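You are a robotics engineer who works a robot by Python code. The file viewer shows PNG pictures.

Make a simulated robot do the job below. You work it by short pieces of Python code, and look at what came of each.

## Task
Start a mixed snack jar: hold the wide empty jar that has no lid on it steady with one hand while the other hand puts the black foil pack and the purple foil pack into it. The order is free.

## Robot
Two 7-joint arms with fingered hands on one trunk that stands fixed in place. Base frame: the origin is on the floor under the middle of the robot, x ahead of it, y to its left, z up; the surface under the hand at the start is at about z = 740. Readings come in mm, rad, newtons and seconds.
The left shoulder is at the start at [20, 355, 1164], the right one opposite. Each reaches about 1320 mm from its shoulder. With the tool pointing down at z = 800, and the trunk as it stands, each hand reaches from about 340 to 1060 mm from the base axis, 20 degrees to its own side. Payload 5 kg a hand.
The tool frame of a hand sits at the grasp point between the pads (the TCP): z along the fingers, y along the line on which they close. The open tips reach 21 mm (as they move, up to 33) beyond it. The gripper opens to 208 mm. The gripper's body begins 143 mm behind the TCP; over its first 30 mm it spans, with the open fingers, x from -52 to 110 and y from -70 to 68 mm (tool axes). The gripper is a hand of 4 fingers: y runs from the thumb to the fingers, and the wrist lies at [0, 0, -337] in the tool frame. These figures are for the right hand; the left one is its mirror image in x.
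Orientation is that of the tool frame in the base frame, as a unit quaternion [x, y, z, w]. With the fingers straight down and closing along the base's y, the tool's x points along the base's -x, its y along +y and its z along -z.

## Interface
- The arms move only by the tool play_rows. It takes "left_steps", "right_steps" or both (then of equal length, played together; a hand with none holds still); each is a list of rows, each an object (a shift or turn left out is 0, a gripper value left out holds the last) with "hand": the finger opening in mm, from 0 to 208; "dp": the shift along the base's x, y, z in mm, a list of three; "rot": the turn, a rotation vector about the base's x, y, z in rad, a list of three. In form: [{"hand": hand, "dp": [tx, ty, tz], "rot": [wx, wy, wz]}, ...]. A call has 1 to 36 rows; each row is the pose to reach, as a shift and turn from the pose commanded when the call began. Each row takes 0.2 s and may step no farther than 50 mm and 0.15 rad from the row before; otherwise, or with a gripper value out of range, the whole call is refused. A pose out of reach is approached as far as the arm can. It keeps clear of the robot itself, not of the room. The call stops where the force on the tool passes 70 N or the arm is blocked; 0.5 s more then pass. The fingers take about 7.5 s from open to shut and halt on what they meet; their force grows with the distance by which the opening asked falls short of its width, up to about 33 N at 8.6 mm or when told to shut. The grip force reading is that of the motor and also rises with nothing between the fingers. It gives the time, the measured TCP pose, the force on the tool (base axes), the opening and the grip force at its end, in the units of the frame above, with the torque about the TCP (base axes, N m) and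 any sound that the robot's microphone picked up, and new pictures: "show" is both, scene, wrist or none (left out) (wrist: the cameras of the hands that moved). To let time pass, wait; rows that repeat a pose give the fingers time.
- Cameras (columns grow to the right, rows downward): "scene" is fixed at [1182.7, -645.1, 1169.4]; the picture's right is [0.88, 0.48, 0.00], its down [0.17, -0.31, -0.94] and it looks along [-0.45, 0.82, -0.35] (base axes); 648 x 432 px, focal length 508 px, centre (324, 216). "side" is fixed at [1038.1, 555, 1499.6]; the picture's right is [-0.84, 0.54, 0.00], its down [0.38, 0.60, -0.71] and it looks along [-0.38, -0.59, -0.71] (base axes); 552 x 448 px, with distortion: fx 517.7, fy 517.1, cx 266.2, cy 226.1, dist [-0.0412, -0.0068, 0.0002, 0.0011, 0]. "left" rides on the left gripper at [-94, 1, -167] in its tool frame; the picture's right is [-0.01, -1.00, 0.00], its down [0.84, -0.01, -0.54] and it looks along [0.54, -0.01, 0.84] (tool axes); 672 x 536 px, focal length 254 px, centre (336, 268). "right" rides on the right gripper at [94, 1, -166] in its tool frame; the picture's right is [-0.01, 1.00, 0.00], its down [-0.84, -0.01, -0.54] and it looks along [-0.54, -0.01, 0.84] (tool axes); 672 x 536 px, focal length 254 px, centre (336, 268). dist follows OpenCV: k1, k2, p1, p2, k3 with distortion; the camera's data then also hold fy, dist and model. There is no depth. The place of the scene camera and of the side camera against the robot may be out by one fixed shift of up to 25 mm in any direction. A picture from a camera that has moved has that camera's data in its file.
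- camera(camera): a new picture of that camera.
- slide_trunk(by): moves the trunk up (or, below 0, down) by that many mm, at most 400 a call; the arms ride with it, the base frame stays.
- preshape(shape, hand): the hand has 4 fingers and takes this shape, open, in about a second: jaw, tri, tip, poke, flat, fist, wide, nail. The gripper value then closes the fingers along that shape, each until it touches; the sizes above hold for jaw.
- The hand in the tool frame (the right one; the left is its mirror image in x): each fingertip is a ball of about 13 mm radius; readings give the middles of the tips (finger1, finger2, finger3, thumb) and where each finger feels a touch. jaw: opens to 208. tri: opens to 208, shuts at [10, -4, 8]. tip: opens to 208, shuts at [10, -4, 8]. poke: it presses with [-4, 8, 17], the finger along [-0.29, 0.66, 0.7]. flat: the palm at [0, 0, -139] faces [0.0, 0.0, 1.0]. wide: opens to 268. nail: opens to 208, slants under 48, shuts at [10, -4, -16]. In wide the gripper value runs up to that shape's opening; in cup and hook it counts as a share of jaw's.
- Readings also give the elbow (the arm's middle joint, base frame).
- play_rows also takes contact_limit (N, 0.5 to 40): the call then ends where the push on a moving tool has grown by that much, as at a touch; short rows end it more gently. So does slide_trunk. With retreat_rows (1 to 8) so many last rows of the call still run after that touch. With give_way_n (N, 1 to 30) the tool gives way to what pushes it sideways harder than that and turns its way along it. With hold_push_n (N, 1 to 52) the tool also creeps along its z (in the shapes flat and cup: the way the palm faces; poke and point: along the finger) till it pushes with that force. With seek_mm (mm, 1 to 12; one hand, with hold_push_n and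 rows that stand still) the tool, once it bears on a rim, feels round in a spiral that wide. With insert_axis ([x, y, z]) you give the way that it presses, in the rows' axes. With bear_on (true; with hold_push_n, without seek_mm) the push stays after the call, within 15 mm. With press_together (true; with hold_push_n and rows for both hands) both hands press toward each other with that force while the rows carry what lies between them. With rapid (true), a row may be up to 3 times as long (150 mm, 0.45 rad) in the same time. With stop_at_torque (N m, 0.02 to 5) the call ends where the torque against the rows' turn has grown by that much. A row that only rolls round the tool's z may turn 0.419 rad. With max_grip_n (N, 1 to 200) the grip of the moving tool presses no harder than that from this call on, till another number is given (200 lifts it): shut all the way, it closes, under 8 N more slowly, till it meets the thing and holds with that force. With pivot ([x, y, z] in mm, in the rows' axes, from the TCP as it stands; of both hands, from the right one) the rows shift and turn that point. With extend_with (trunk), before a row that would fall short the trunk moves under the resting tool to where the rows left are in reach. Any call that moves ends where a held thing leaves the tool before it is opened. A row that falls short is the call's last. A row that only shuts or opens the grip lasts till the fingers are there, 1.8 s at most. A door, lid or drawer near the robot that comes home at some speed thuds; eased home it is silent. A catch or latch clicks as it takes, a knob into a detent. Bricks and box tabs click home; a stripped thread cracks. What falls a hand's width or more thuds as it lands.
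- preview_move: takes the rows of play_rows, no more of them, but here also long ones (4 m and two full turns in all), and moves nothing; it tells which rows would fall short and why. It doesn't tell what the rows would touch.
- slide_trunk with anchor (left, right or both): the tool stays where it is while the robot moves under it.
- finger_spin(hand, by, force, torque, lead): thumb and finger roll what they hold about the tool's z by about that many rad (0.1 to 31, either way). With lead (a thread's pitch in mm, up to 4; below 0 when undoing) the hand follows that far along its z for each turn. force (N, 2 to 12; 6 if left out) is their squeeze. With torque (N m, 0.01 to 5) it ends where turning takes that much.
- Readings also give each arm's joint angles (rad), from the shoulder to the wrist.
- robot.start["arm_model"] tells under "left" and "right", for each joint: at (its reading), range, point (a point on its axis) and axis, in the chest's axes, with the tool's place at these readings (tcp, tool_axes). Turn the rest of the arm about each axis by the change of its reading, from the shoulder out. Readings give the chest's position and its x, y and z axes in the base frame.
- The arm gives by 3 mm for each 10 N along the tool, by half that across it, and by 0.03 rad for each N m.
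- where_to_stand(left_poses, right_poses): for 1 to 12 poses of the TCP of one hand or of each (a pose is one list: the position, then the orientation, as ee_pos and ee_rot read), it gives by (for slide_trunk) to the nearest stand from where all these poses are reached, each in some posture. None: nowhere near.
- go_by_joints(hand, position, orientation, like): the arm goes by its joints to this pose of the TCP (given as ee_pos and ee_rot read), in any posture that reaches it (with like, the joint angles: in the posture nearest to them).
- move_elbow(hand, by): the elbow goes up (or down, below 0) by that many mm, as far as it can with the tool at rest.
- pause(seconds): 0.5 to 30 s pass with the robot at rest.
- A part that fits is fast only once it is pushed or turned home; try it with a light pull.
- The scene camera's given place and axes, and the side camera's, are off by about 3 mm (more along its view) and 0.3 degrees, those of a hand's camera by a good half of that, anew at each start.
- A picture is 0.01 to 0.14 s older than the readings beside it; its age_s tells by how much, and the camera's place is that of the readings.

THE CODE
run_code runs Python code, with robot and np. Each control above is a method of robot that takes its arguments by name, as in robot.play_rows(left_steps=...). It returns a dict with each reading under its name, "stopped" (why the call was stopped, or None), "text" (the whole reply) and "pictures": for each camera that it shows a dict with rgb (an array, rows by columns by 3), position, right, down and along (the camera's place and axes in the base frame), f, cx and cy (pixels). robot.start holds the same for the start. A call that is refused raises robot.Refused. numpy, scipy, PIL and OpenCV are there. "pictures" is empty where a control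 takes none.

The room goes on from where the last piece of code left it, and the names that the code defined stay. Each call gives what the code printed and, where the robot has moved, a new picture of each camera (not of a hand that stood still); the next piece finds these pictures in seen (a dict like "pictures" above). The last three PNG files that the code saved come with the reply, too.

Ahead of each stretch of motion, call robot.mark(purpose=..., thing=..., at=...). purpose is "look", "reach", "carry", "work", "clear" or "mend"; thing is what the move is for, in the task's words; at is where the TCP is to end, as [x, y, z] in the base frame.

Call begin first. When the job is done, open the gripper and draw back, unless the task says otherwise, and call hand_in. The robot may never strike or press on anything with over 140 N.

Request:
begin()

```text
The code runs in /workdir/runs/start0.
time_s: 0.0
left_ee_pos: [513.2, 251.1, 1069.3]
left_ee_rot: [-0.011, 1.0, 0.0, 0.001]
left_contact_force: [0.4, 0.0, 1.1]
left_ft_torque: [0.01, -0.03, 0.01]
left_finger_gap: 207.7
left_finger_force: 0.0
left_shape: jaw
left_fingertips: [[-29.0, 117.3, 8.0], [28.5, 117.0, 7.9], [29.2, -117.5, 9.1], [-28.7, -117.3, 8.0]]
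left_joint angles: [1.735, 0.756, -1.216, 2.084, -1.223, 1.908, -0.14]
left_elbow: [408.3, 679.2, 1239.7]
right_ee_pos: [796.4, -229.6, 991.7]
right_ee_rot: [-0.01, 1.0, 0.0, 0.0]
right_contact_force: [-0.2, -0.7, 0.4]
right_ft_torque: [-0.02, 0.01, -0.02]
right_finger_gap: 207.6
right_finger_force: 0.1
right_shape: jaw
right_fingertips: [[29.1, 115.5, 9.4], [-28.8, 115.8, 9.2], [-29.5, -116.0, 9.1], [28.7, -117.6, 7.6]]
right_joint angles: [1.976, 0.475, -1.883, 1.379, -1.199, 1.525, 2.389]
right_elbow: [455.9, -556.1, 1334.8]
trunk travel left (down, up): [-541.0, 80.0]
chest position: [-0.2, 0.6, 1162.4]
chest axes: [[1.0, 0.0, -0.0019], [0.0, 1.0, 0.0], [0.0019, 0.0, 1.0]]
at 0 s; pictures: scene, right, left, side
```

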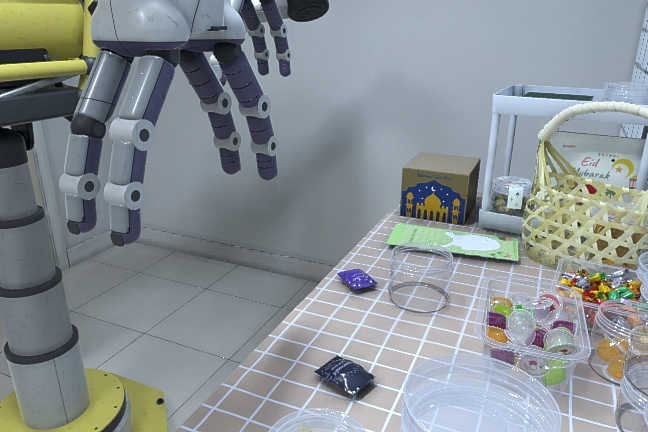

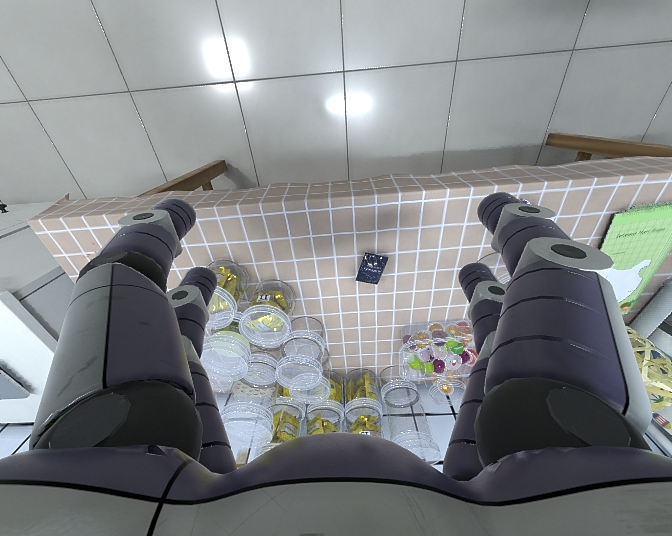

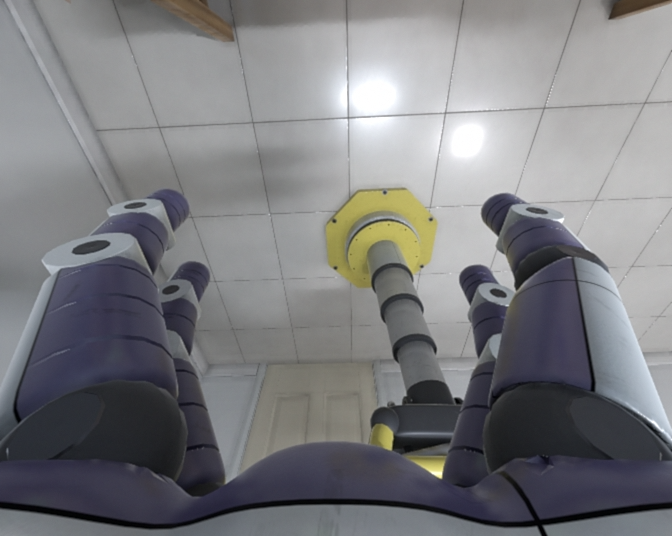

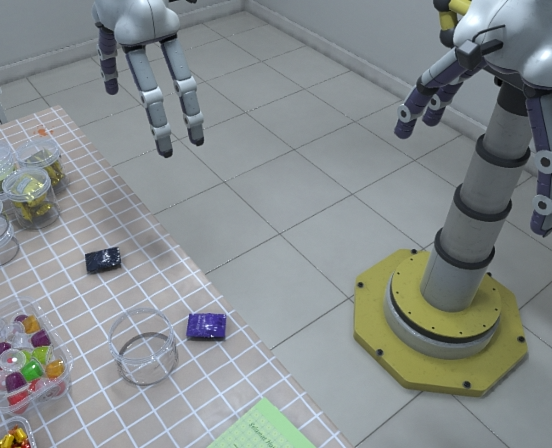

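```python
from PIL import Image
import json
S=robot.start
print([k for k in S.keys()])
P=S['pictures']
for k,v in P.items():
    print(k,{a:(b if a!='rgb' else b.shape) for a,b in v.items()})
print(json.dumps(S['arm_model'],default=str))
def crop(p,box,sc,name):
    im=Image.fromarray(p['rgb']).crop(box); im=im.resize((im.width*sc,im.height*sc),Image.LANCZOS); im.save(name)
crop(P['scene'],(0,0,648,432),2,'a.png')
crop(P['side'],(0,0,552,448),2,'b.png')
crop(P['right'],(170,170,520,470),4,'c.png')
```

```text
['stopped', 'text', 'time_s', 'left_ee_pos', 'left_ee_rot', 'left_contact_force', 'left_ft_torque', 'left_finger_gap', 'left_finger_force', 'left_shape', 'left_fingertips', 'left_joint angles', 'left_elbow', 'right_ee_pos', 'right_ee_rot', 'right_contact_force', 'right_ft_torque', 'right_finger_gap', 'right_finger_force', 'right_shape', 'right_fingertips', 'right_joint angles', 'right_elbow', 'trunk travel left (down, up)', 'chest position', 'chest axes', 'pictures', 'arm_model']
scene {'position': array([1182.7, -645.1, 1169.4]), 'right': array([0.876 , 0.4824, 0.    ]), 'down': array([ 0.1706, -0.3097, -0.9354]), 'along': array([-0.4512,  0.8194, -0.3536]), 'f': 508.4, 'cx': 324.0, 'cy': 216.0, 'age_s': 0.038, 'rgb': (432, 648, 3)}
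right {'position': array([ 703.7, -231. , 1159.3]), 'right': array([-8.2e-03,  1.0e+00,  1.0e-04]), 'down': array([0.8422, 0.0068, 0.5392]), 'along': array([ 0.5392,  0.0045, -0.8422]), 'f': 254.4, 'cx': 336.0, 'cy': 268.0, 'age_s': 0.039, 'rgb': (536, 672, 3)}
left {'position': array([ 606.3,  254.3, 1237.4]), 'right': array([ 3.530e-02, -9.994e-01, -2.000e-04]), 'down': array([-0.8416, -0.0298,  0.5392]), 'along': array([-0.5389, -0.0188, -0.8422]), 'f': 254.4, 'cx': 336.0, 'cy': 268.0, 'age_s': 0.025, 'rgb': (536, 672, 3)}
side {'position': array([1038.1,  555. , 1499.6]), 'right': array([-0.8432,  0.5376,  0.    ]), 'down': array([ 0.3809,  0.5975, -0.7057]), 'along': array([-0.3793, -0.595 , -0.7085]), 'f': 517.7, 'cx': 266.2, 'cy': 226.1, 'fy': 517.1, 'dist': array([-0.0412, -0.0068,  0.0002,  0.0011,  0.    ]), 'model': 'radial', 'age_s': 0.031, 'rgb': (448, 552, 3)}
{"left": {"at": [1.73468, 0.75573, -1.21702, 2.08427, -1.22382, 1.90712, -0.13893], "range": [[-1.15192, 2.96706], [-0.40143, 2.56563], [-2.56563, 2.56563], [0.03491, 2.51327], [-2.86234, 2.86234], [-2.00713, 2.00713], [-3.00197, 3.00197]], "point": [[20.0, 268.6, 0.0], [20.0, 355.3, 0.0], [129.8, 460.2, 18.2], [407.4, 679.4, 77.1], [464.0, 549.0, 138.9], [512.2, 251.0, 244.7], [512.4, 251.0, 189.7]], "axis": [[0.0, -1.0, 0.0], [-0.1632, 0.0, 0.9866], [-0.718, -0.6858, -0.1187], [0.3874, -0.2521, -0.8868], [-0.151, 0.9316, -0.3308], [0.987, 0.1607, 0.0021], [-0.0022, 0.0005, 1.0]], "slides": [false, false, false, false, false, false, false], "tcp": [513.0, 250.8, -92.4], "tool_axes": [[-0.9997, -0.0224, -0.0022], [-0.0224, 0.9997, -0.0005], [0.0022, -0.0005, -1.0]]}, "right": {"at": [1.97501, 0.47438, -1.88338, 1.37916, -1.19852, 1.52629, 2.38936], "range": [[-1.15192, 2.96706], [-0.40143, 2.56563], [-2.56563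, 2.56563], [0.03491, 2.51327], [-2.86234, 2.86234], [-2.00713, 2.00713], [-3.00197, 3.00197]], "point": [[20.0, -268.6, 0.0], [20.0, -355.3, 0.0], [145.1, -425.2, 53.5], [456.2, -556.6, 174.1], [582.8, -467.3, 181.1], [796.1, -229.4, 167.3], [796.2, -229.4, 112.3]], "axis": [[0.0, -1.0, 0.0], [0.3932, 0.0, -0.9195], [0.8179, -0.4568, 0.3498], [-0.245, 0.2736, 0.9301], [0.6669, 0.7439, -0.0432], [-0.7447, 0.6675, -0.0014], [0.002, 0.0001, -1.0]], "slides": [false, false, false, false, false, false, false], "tcp": [796.7, -229.3, -169.8], "tool_axes": [[-0.9998, -0.0215, -0.002], [-0.0215, 0.9998, 0.0], [0.002, 0.0001, -1.0]]}}
at 0 s; pictures: a.png, b.png, c.png
```

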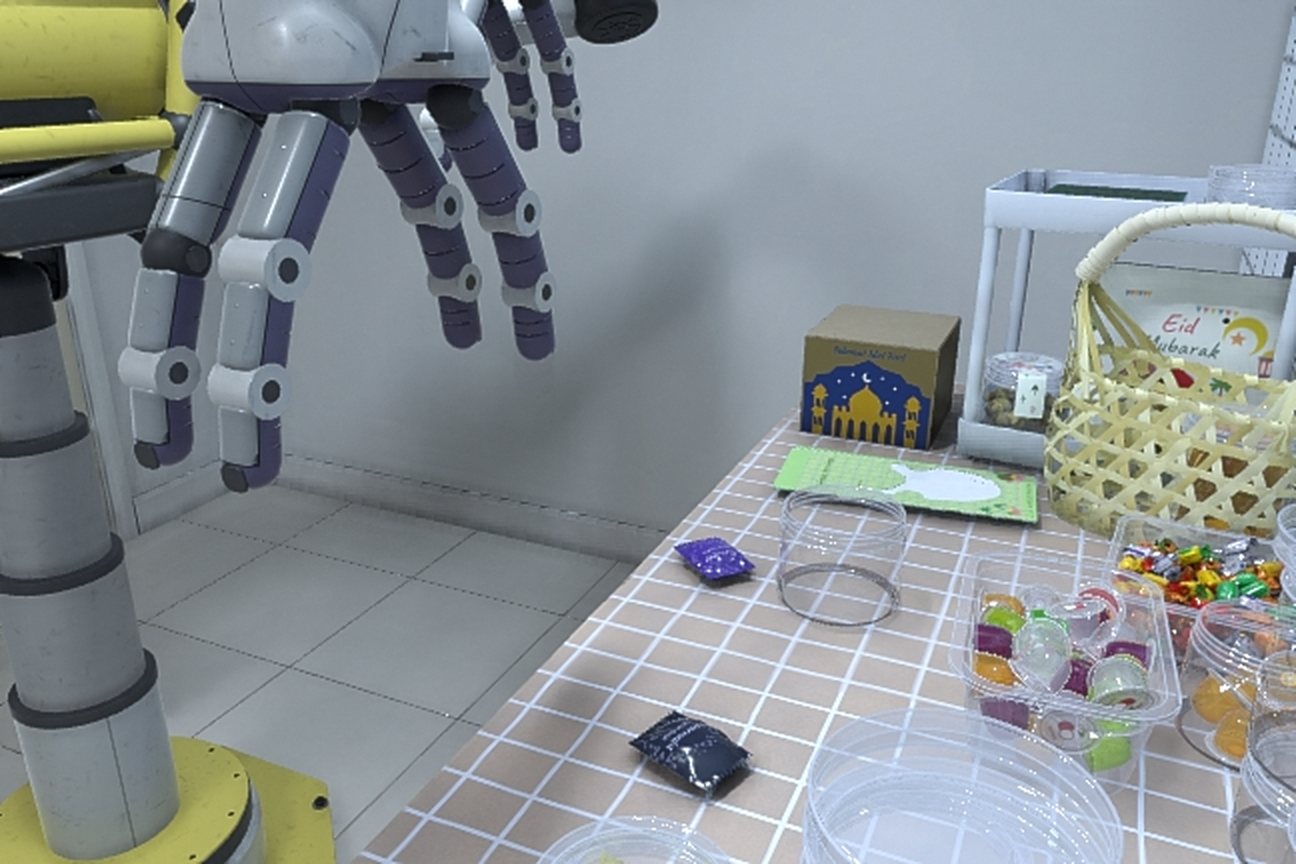

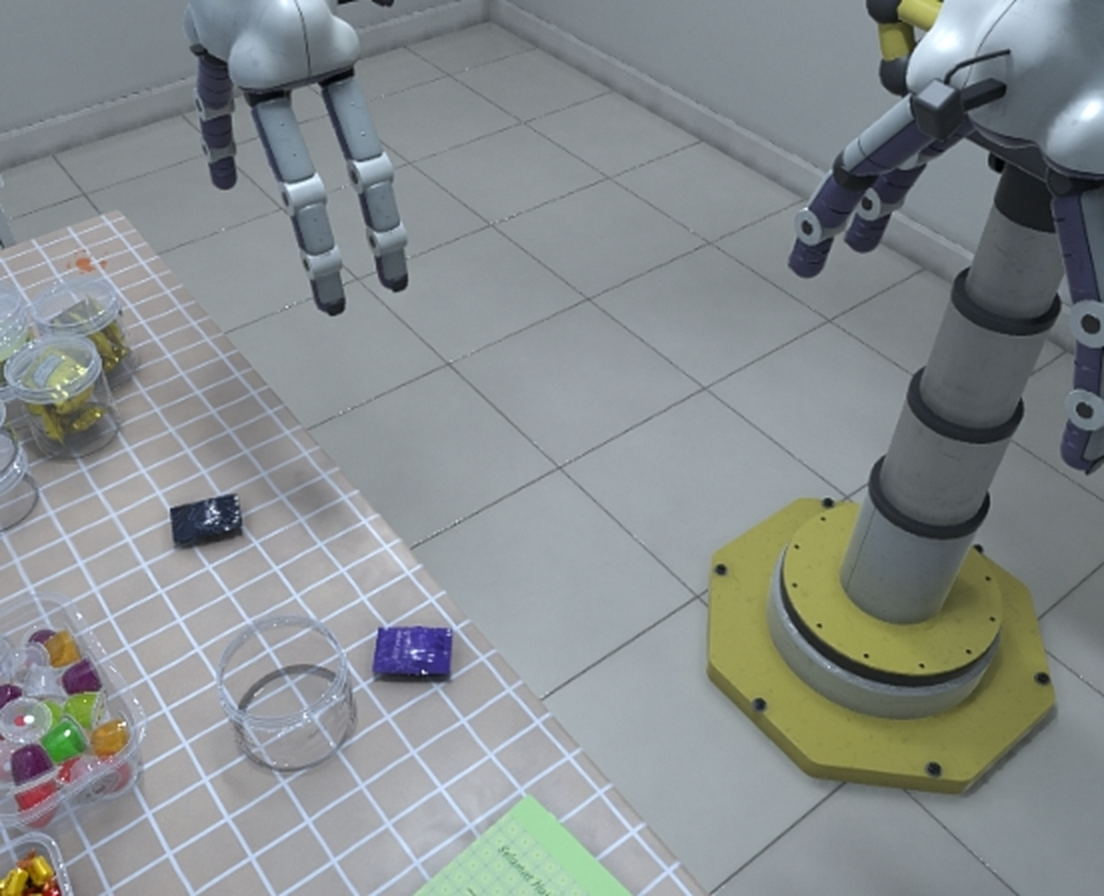

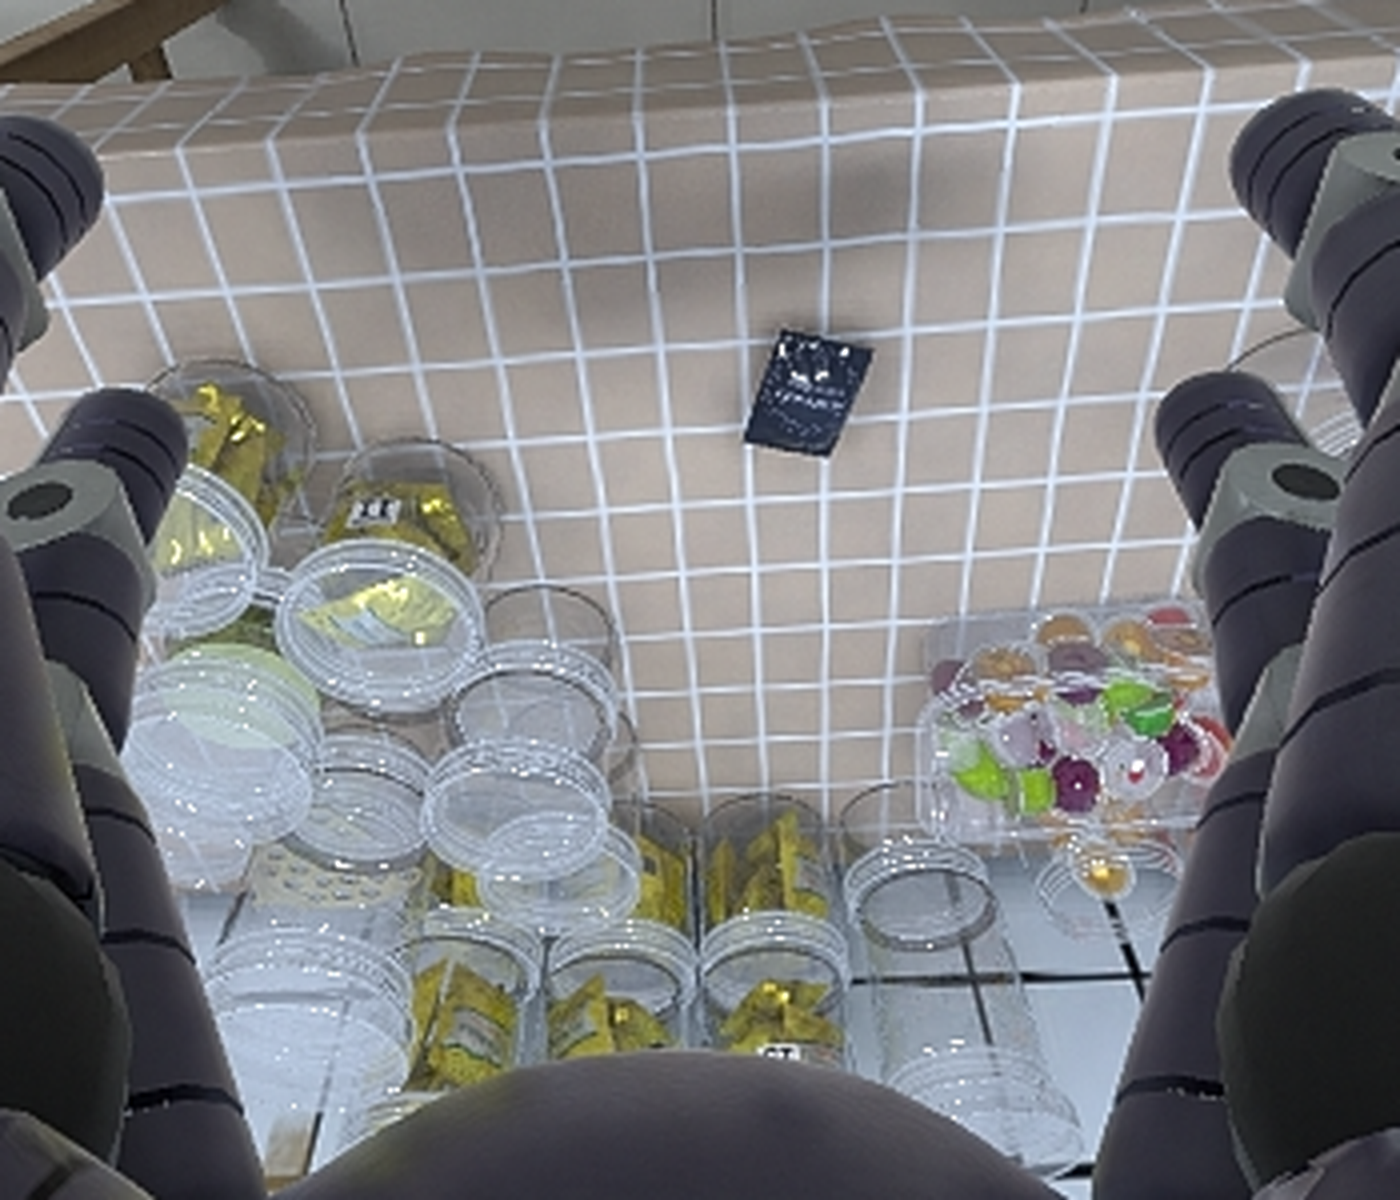

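```python
import cv2
from PIL import ImageDraw
from scipy.spatial.transform import Rotation as Rot
def ray(p,u,v):
    if 'dist' in p:
        K=np.array([[p['f'],0,p['cx']],[0,p.get('fy',p['f']),p['cy']],[0,0,1.]])
        x,y=cv2.undistortPoints(np.array([[[u,v]]],float),K,np.array(p['dist'],float))[0,0]
    else:
        x=(u-p['cx'])/p['f']; y=(v-p['cy'])/p['f']
    d=np.array(p['right'])*x+np.array(p['down'])*y+np.array(p['along'])
    return np.array(p['position'],float),d/np.linalg.norm(d)
def onz(p,u,v,z):
    o,d=ray(p,u,v); return o+d*(z-o[2])/d[2]
def proj(p,X):
    X=np.atleast_2d(np.array(X,float))-p['position']
    x=X@p['right']/(X@p['along']); y=X@p['down']/(X@p['along'])
    if 'dist' in p:
        k1,k2,p1,p2,k3=p['dist']; r=x*x+y*y; s=1+k1*r+k2*r*r+k3*r**3
        x,y=x*s+2*p1*x*y+p2*(r+2*x*x), y*s+p1*(r+2*y*y)+2*p2*x*y
    return np.stack([p['cx']+p['f']*x,p['cy']+p.get('fy',p['f'])*y],1)
def tri(*rs):
    A=np.zeros((3,3));b=np.zeros(3)
    for o,d in rs:
        M=np.eye(3)-np.outer(d,d);A+=M;b+=M@o
    X=np.linalg.solve(A,b)
    return X,[round(float(np.linalg.norm(np.cross(X-o,d))),1) for o,d in rs]
def zoom(p,box,sc,name=None,pts=None,grid=10):
    im=Image.fromarray(p['rgb']).crop(box); im=im.resize((im.width*sc,im.height*sc),Image.BICUBIC)
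    d=ImageDraw.Draw(im)
    if grid:
        for u in range(-(-box[0]//grid)*grid,box[2],grid):
            X=(u-box[0]+.5)*sc; d.line([X,0,X,8],fill='red'); d.text((X+2,8),str(u),fill='red')
        for v in range(-(-box[1]//grid)*grid,box[3],grid):
            Y=(v-box[1]+.5)*sc; d.line([0,Y,8,Y],fill='red'); d.text((10,Y-5),str(v),fill='red')
    if pts is not None:
        for (u,v) in proj(p,pts):
            X=(u-box[0]+.5)*sc;Y=(v-box[1]+.5)*sc; d.ellipse([X-1.5,Y-1.5,X+1.5,Y+1.5],fill='lime')
    if name: im.save(name)
    return im
zoom(P['scene'],(320,230,470,330),9,'a.png')
zoom(P['side'],(95,295,245,395),9,'b.png')
a=zoom(P['scene'],(305,345,385,405),9);b=zoom(P['side'],(70,230,135,290),9);c=zoom(P['right'],(345,240,405,300),9)
im=Image.new('RGB',(a.width+b.width+c.width,a.height));im.paste(a,(0,0));im.paste(b,(a.width,0));im.paste(c,(a.width+b.width,0));im.save('c.png')
```

```text
at 0 s; pictures: a.png, b.png, c.png
```

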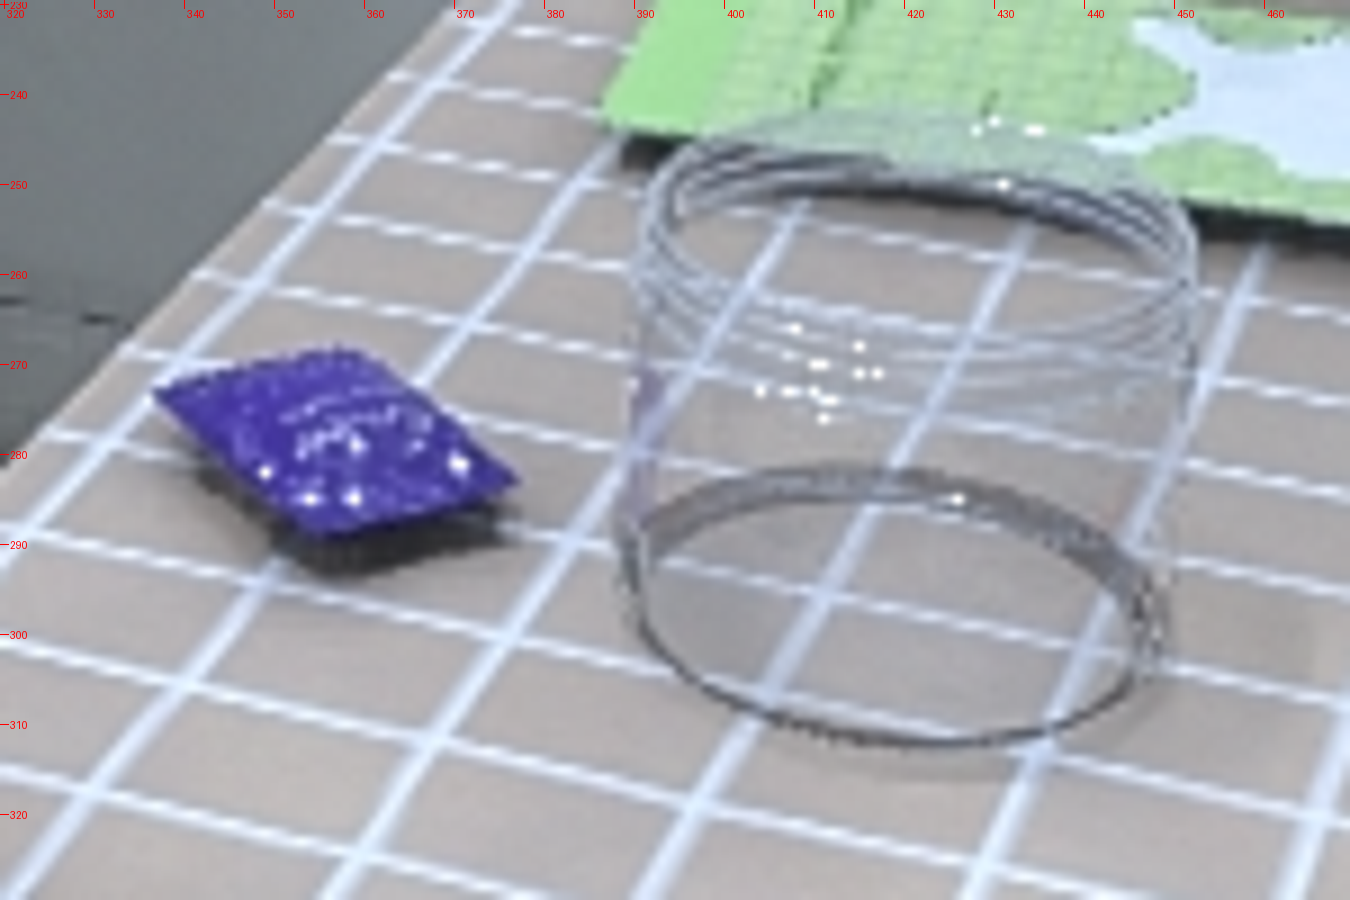

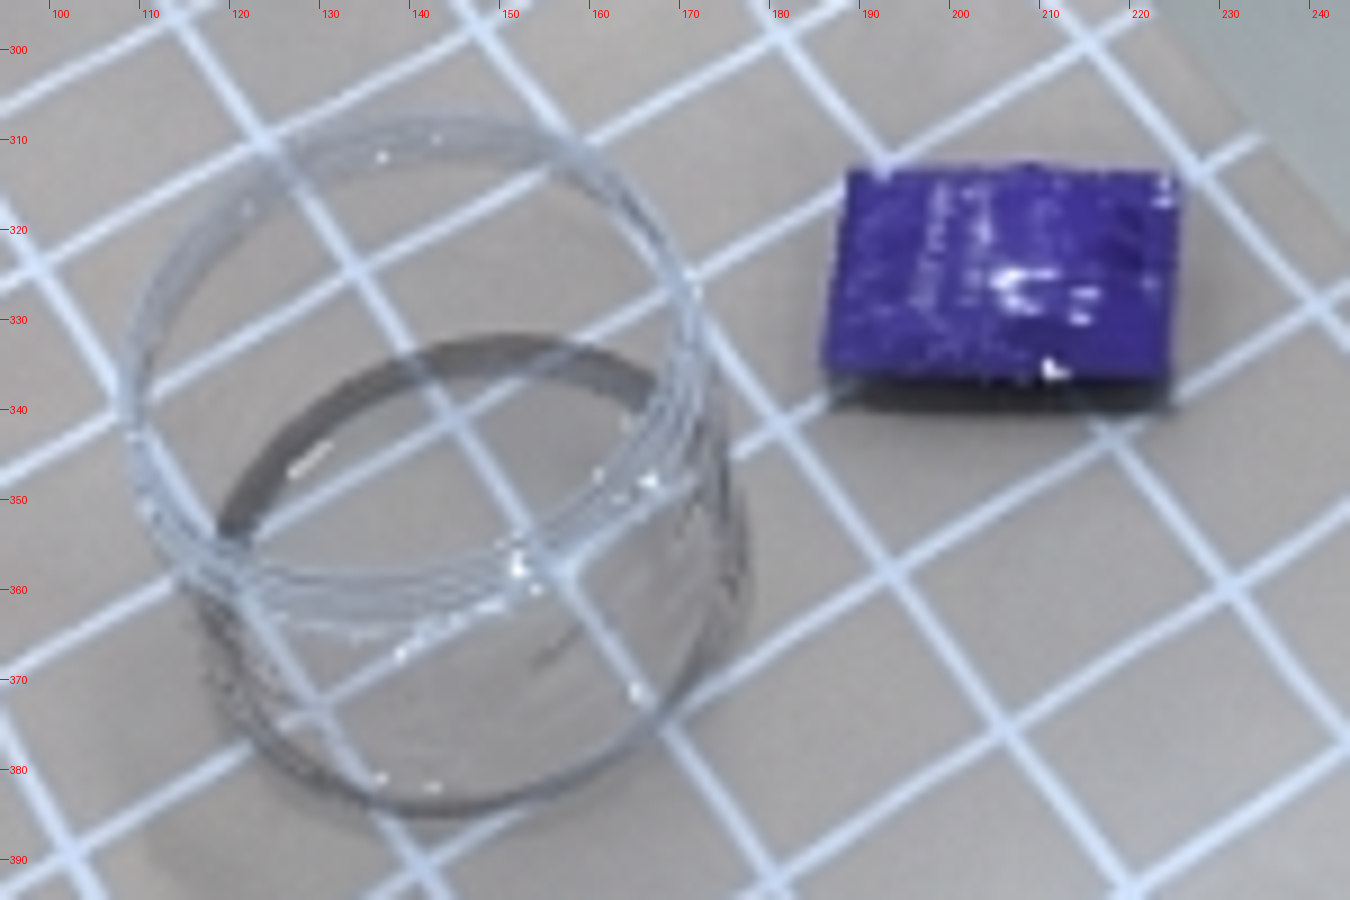

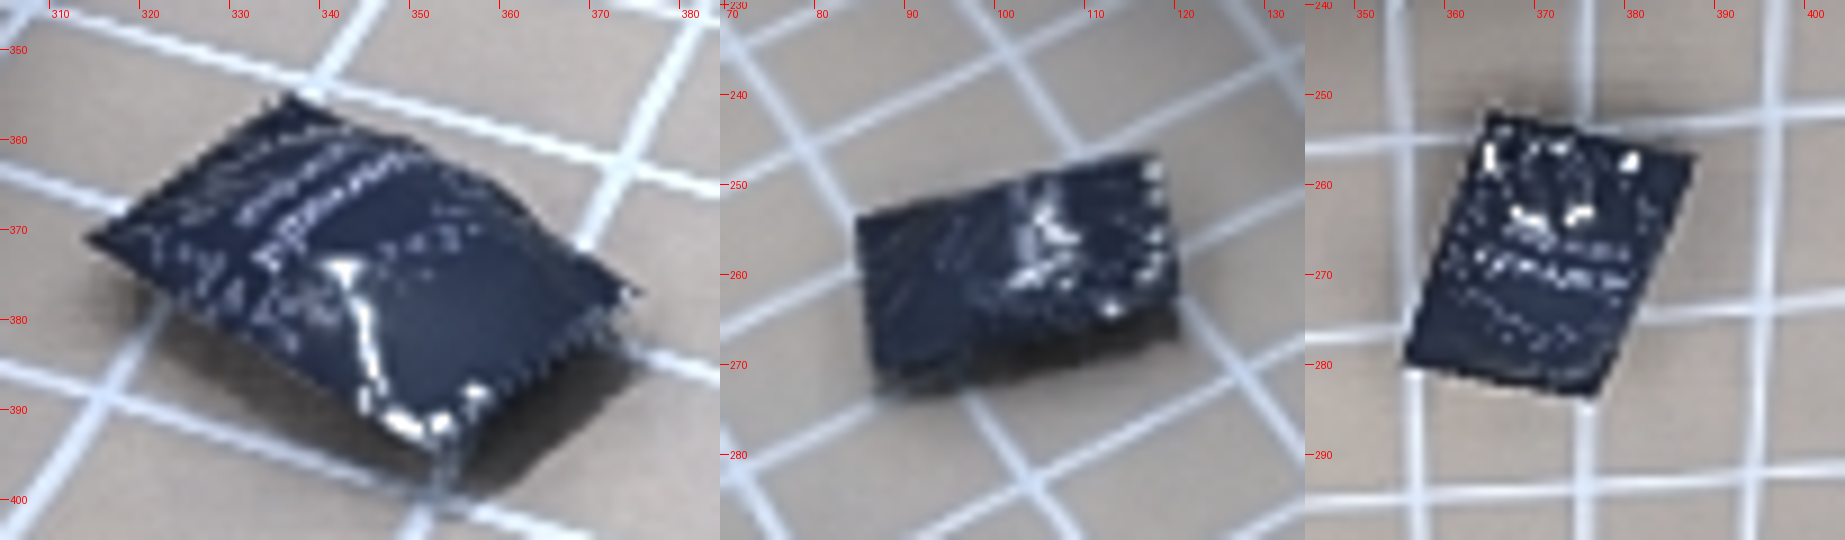

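```python
sc,sd,rc=P['scene'],P['side'],P['right']
bl={'scene':[(313.5,371),(336.7,355),(375.8,377),(353,395)],'side':[(118,246.3),(120.5,263),(86.8,271),(84.5,253.5)],'right':[(364.8,251.8),(388,256.8),(376.8,283.7),(355.3,279.8)]}
np.set_printoptions(precision=1,suppress=True)
for i in range(4):
    print(tri(ray(sc,*bl['scene'][i]),ray(sd,*bl['side'][i])), onz(rc,*bl['right'][i],748))
pu={'scene':[(336.3,273),(358,267.8),(377.3,283),(354,289.3)],'side':[(225.8,313.7),(224.3,336.3),(185.7,336),(188.8,313.2)]}
for perm in ([0,1,2,3],):
  for i in range(4):
    print(tri(ray(sc,*pu['scene'][i]),ray(sd,*pu['side'][perm[i]])))
def tips(r,h):
    R=Rot.from_quat(r[h+'_ee_rot']); return np.array(r[h+'_ee_pos'])+R.apply(np.array(r[h+'_fingertips']))
T=np.vstack([tips(S,'right'),tips(S,'left')]);print(T)
zoom(sc,(50,40,310,260),5,'a.png',T,20)
zoom(sd,(80,50,230,180),7,'b.png',T,20)
zoom(sd,(380,90,552,260),6,'c.png',T,20)
print(proj(sc,T),proj(sd,T))
```

```text
(array([ 913.3, -180.9,  754.4]), [1.5, 1.5]) [ 931.1 -176.   748. ]
(array([ 924.6, -137.2,  754.6]), [2.1, 2.1]) [ 941.4 -131.9  748. ]
(array([ 986.9, -152.6,  753.9]), [1.0, 1.0]) [1003.6 -147.   748. ]
(array([ 976.4, -197.2,  754.7]), [0.7, 0.7]) [ 994.4 -190.4  748. ]
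(array([813.4,  73.2, 755.5]), [1.3, 1.3])
(array([837.9, 111.5, 754.9]), [1.3, 1.3])
(array([891.8,  75.8, 754.4]), [1.9, 1.9])
(array([866.4,  36.6, 754.4]), [1.9, 1.9])
[[ 765.  -114.7  982.3]
 [ 822.9 -113.2  982.5]
 [ 828.2 -345.   982.6]
 [ 770.1 -347.8  984.1]
 [ 539.6  369.  1061.4]
 [ 482.1  367.4 1061.3]
 [ 486.6  133.  1060.1]
 [ 544.5  134.5 1061.4]]
[[242.8 171.4]
 [279.1 176.8]
 [145.4 239. ]
 [100.2 227.1]
 [291.5  74.5]
 [270.2  73.4]
 [203.6  83.8]
 [227.6  84.7]] [[189.1 143.5]
 [157.7 155.2]
 [105.7  93.9]
 [133.5  84.1]
 [535.2 233.1]
 [563.3 214.4]
 [425.2 124.7]
 [397.4 136.5]]
at 0 s; pictures: a.png, b.png, c.png
```

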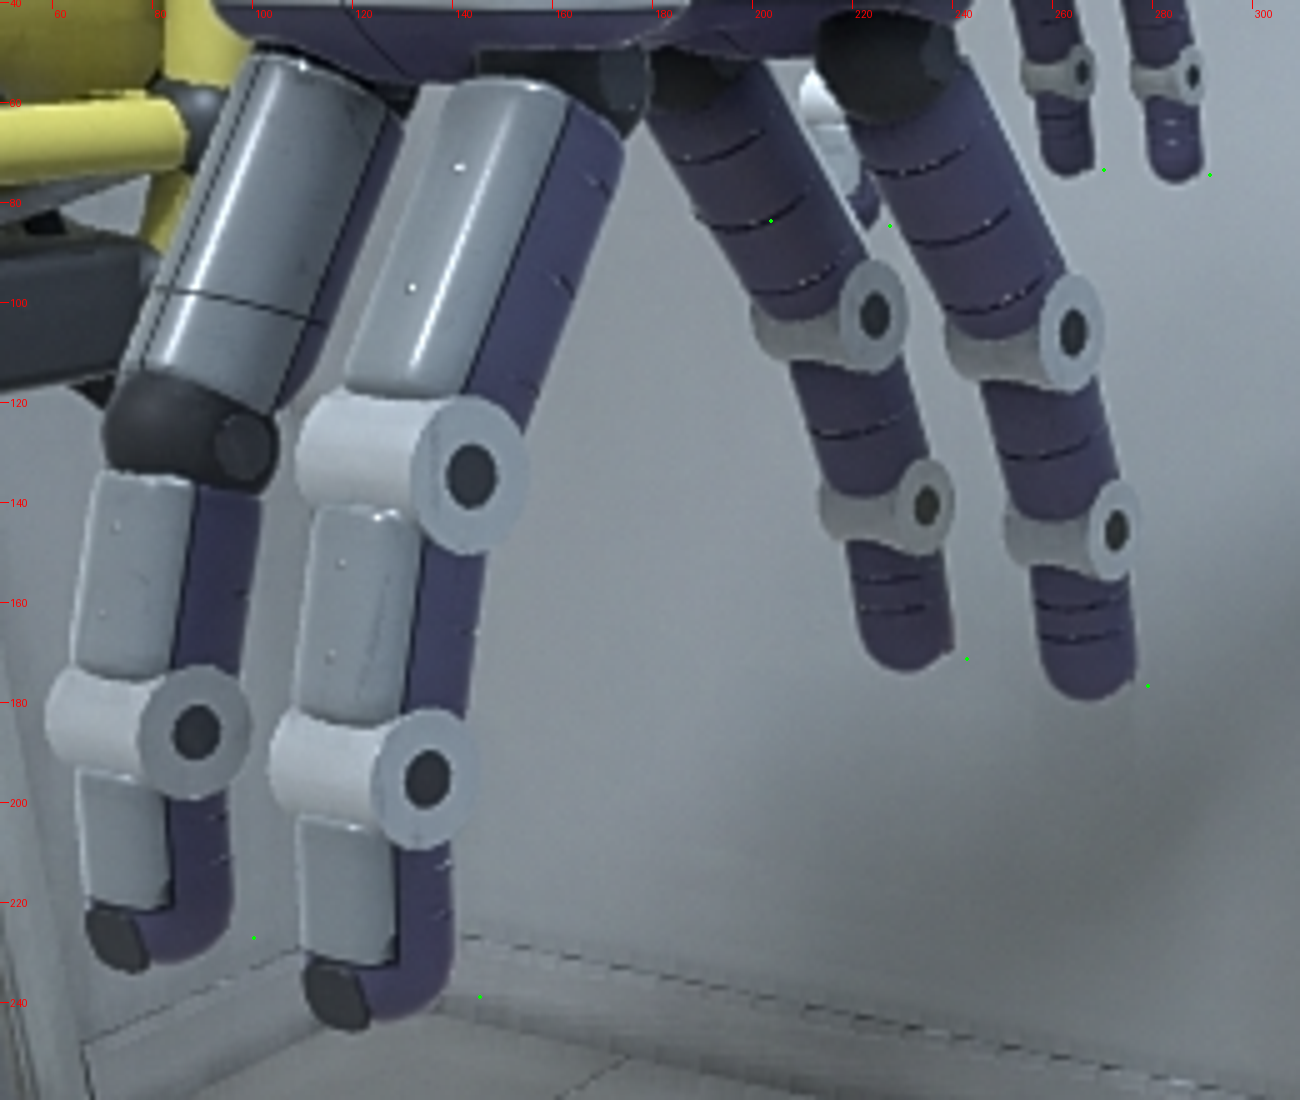

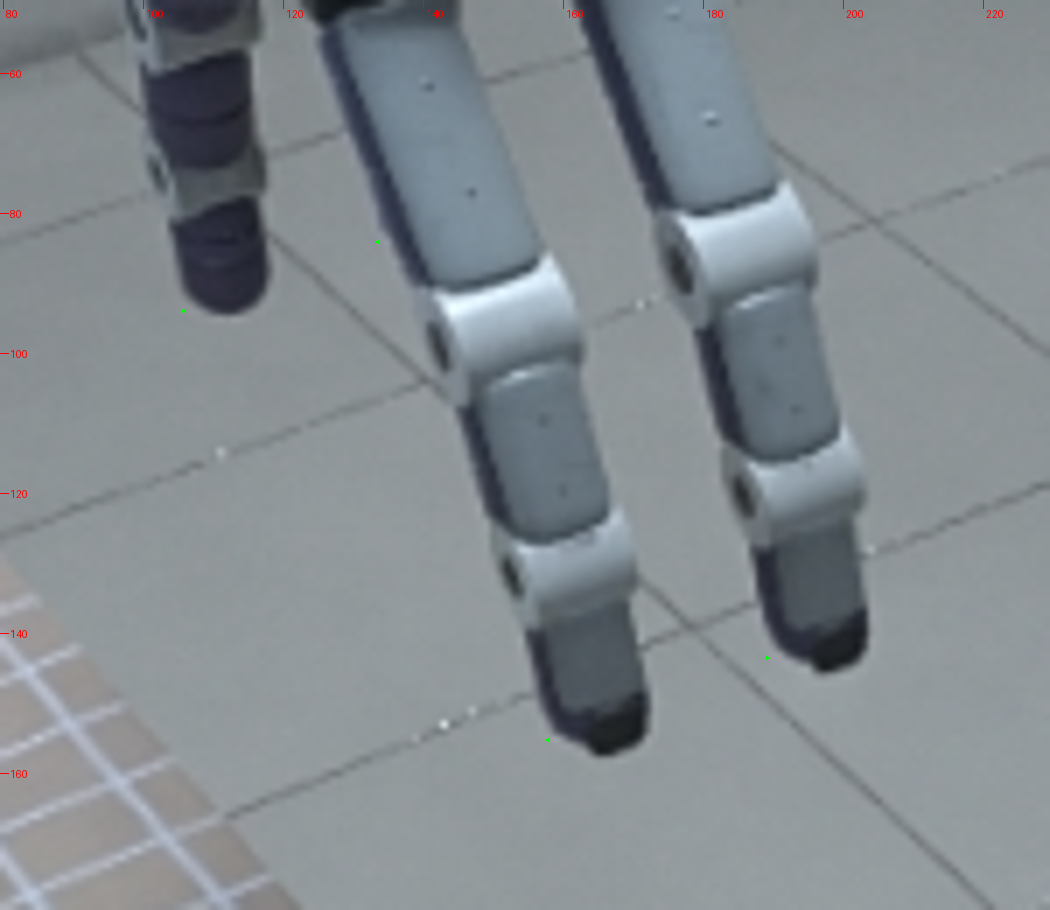

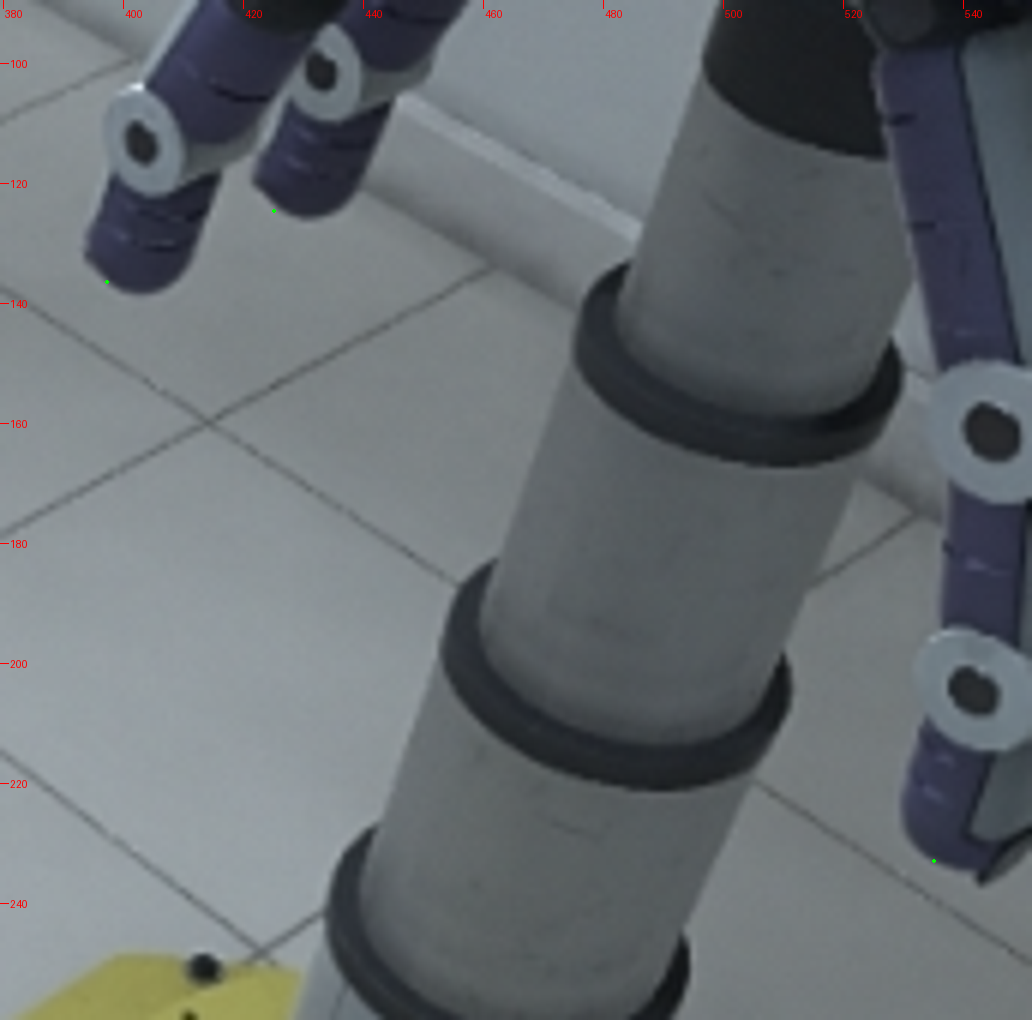

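```python
from scipy.optimize import least_squares
obs=[(sc,0,(230.5,164.5)),(sc,1,(267,169.5)),(sc,2,(126,231)),(sc,3,(82,220)),(sc,4,(284.5,70.5)),(sc,5,(263,69.3)),
(sd,0,(196,137.5)),(sd,1,(164,149)),(sd,2,(111,87.5)),(sd,7,(402.5,130)),(sd,6,(430.5,117.5)),(sd,4,(540,224.5))]
def res(s): return np.concatenate([proj(p,T[i]-s)[0]-uv for p,i,uv in obs])
r=least_squares(res,[0,0,0]);print(r.x,r.fun)
SH=r.x
def fix(p):
    q=dict(p);q['position']=np.array(p['position'])+SH;return q
sc2,sd2=fix(sc),fix(sd)
BL=[]
for i in range(4):
    X,e=tri(ray(sc2,*bl['scene'][i]),ray(sd2,*bl['side'][i]),ray(rc,*bl['right'][i]));BL.append(X);print(X,e,onz(rc,*bl['right'][i],X[2]))
BL=np.array(BL)
PU=np.array([tri(ray(sc2,*pu['scene'][i]),ray(sd2,*pu['side'][i]))[0] for i in range(4)]);print(PU)
for Q in (BL,PU):
    L=(Q[2]+Q[3]-Q[0]-Q[1])/2;W=(Q[1]+Q[2]-Q[0]-Q[3])/2
    print(Q.mean(0),np.linalg.norm(L),np.linalg.norm(W),np.degrees(np.arctan2(L[1],L[0])),np.degrees(np.arctan2(W[1],W[0])))
def px(box,s,pts): return [(box[0]+x/s-.5,box[1]+y/s-.5) for x,y in pts]
rim_sc=px((320,230),9,[(645,215),(700,140),(800,113),(900,106),(1000,118),(1100,148),(1170,192),(1197,245),(1150,305),(1050,330),(950,332),(800,305),(700,270)])
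rim_sd=px((95,295),9,[(122,400),(150,290),(220,195),(320,135),(440,112),(550,128),(640,195),(690,290),(680,380),(620,480),(520,550),(400,578),(280,572),(190,530),(140,470)])
bot_sc=px((320,230),9,[(622,570),(650,640),(720,700),(820,735),(930,748),(1040,738),(1130,690),(1168,620),(1120,545),(1000,482),(860,465),(740,480)])
bot_sd=px((95,295),9,[(205,640),(240,740),(330,800),(440,820),(560,795),(660,730),(730,640),(750,550),(640,370),(500,332),(380,365),(270,450)])
def fitc(a,b):
    def res(x):
        return [np.linalg.norm(onz(p,u,v,x[2])[:2]-x[:2])-x[3] for p,l in ((sc2,a),(sd2,b)) for u,v in l]
    r=least_squares(res,[950,80,780,50]);print(r.x,r.fun);return r.x
RIM=fitc(rim_sc,rim_sd);BOT=fitc(bot_sc,bot_sd)
# top-down map
def topdown(p,z,x0,x1,y0,y1,s=1.5):
    xs=np.arange(x1,x0,-1/s);ys=np.arange(y1,y0,-1/s)
    Xg,Yg=np.meshgrid(xs,ys,indexing='ij')
    uv=proj(p,np.stack([Xg.ravel(),Yg.ravel(),np.full(Xg.size,z)],1)).astype(np.float32)
    im=Image.fromarray(cv2.remap(p['rgb'],uv[:,0].reshape(Xg.shape),uv[:,1].reshape(Xg.shape),cv2.INTER_CUBIC))
    d=ImageDraw.Draw(im)
    for x in range(-(-x0//100)*100,x1,100): d.line([0,(x1-x)*s,im.width,(x1-x)*s],fill='red');d.text((2,(x1-x)*s),str(x),fill='red')
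    for y in range(-(-y0//100)*100,y1,100): d.line([(y1-y)*s,0,(y1-y)*s,im.height],fill='red');d.text(((y1-y)*s+2,2),str(y),fill='red')
    return im
topdown(sc2,740,700,1350,-450,650,1.2).save('a.png');topdown(sd2,740,700,1350,-450,650,1.2).save('b.png');topdown(rc,740,700,1350,-450,650,1.2).save('c.png')
```

```text
[15.3  5.7 -6.2] [ 0.4  1.9 -0.3  2.1  2.   0.8  1.6  0.3 -0.1  1.1  0.3  1.3 -0.7 -1.6
  0.3 -1.7  0.6 -0.   0.8 -2.2  0.2 -1.1  1.2 -2.8]
[ 929.3 -175.7  748.8] [1.8, 1.5, 1.2] [ 930.7 -176.1  748.8]
[ 940.3 -131.8  748.7] [2.3, 2.0, 0.7] [ 941.  -132.1  748.7]
[1002.6 -147.   748.1] [1.3, 0.9, 0.8] [1003.5 -147.   748.1]
[ 992.2 -191.1  749.3] [1.4, 0.5, 1.2] [ 993.5 -190.5  749.3]
[[828.7  78.8 749.3]
 [853.2 117.2 748.7]
 [907.1  81.5 748.2]
 [881.7  42.3 748.1]]
[ 966.1 -161.4  748.7] 64.42108688947565 45.2395310508785 -13.700532243592326 76.37169301431148
[867.7  80.  748.6] 64.53845244107802 46.06748848019948 -34.044820165583474 57.25772350149446
[979.   84.3 819.8  47.7] [ 2.1  0.5 -0.3  0.6  0.1 -0.5 -0.9 -0.5  0.7  0.2 -0.6 -1.7  1.   0.7
 -0.2  0.4  0.2 -0.6 -0.7 -1.7 -0.   0.2  0.7  0.3 -1.  -0.3  0.5  0.9]
[979.3  82.7 743.1  50.2] [-0.3 -1.1  1.3  1.7  1.5  0.9 -2.  -1.4 -0.5  2.5  1.4  0.3 -0.6  0.7
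 -0.  -0.  -0.1 -0.6 -0.3 -0.9 -1.8  0.4 -0.3 -0.9]
at 0 s; pictures: a.png, b.png, c.png
```

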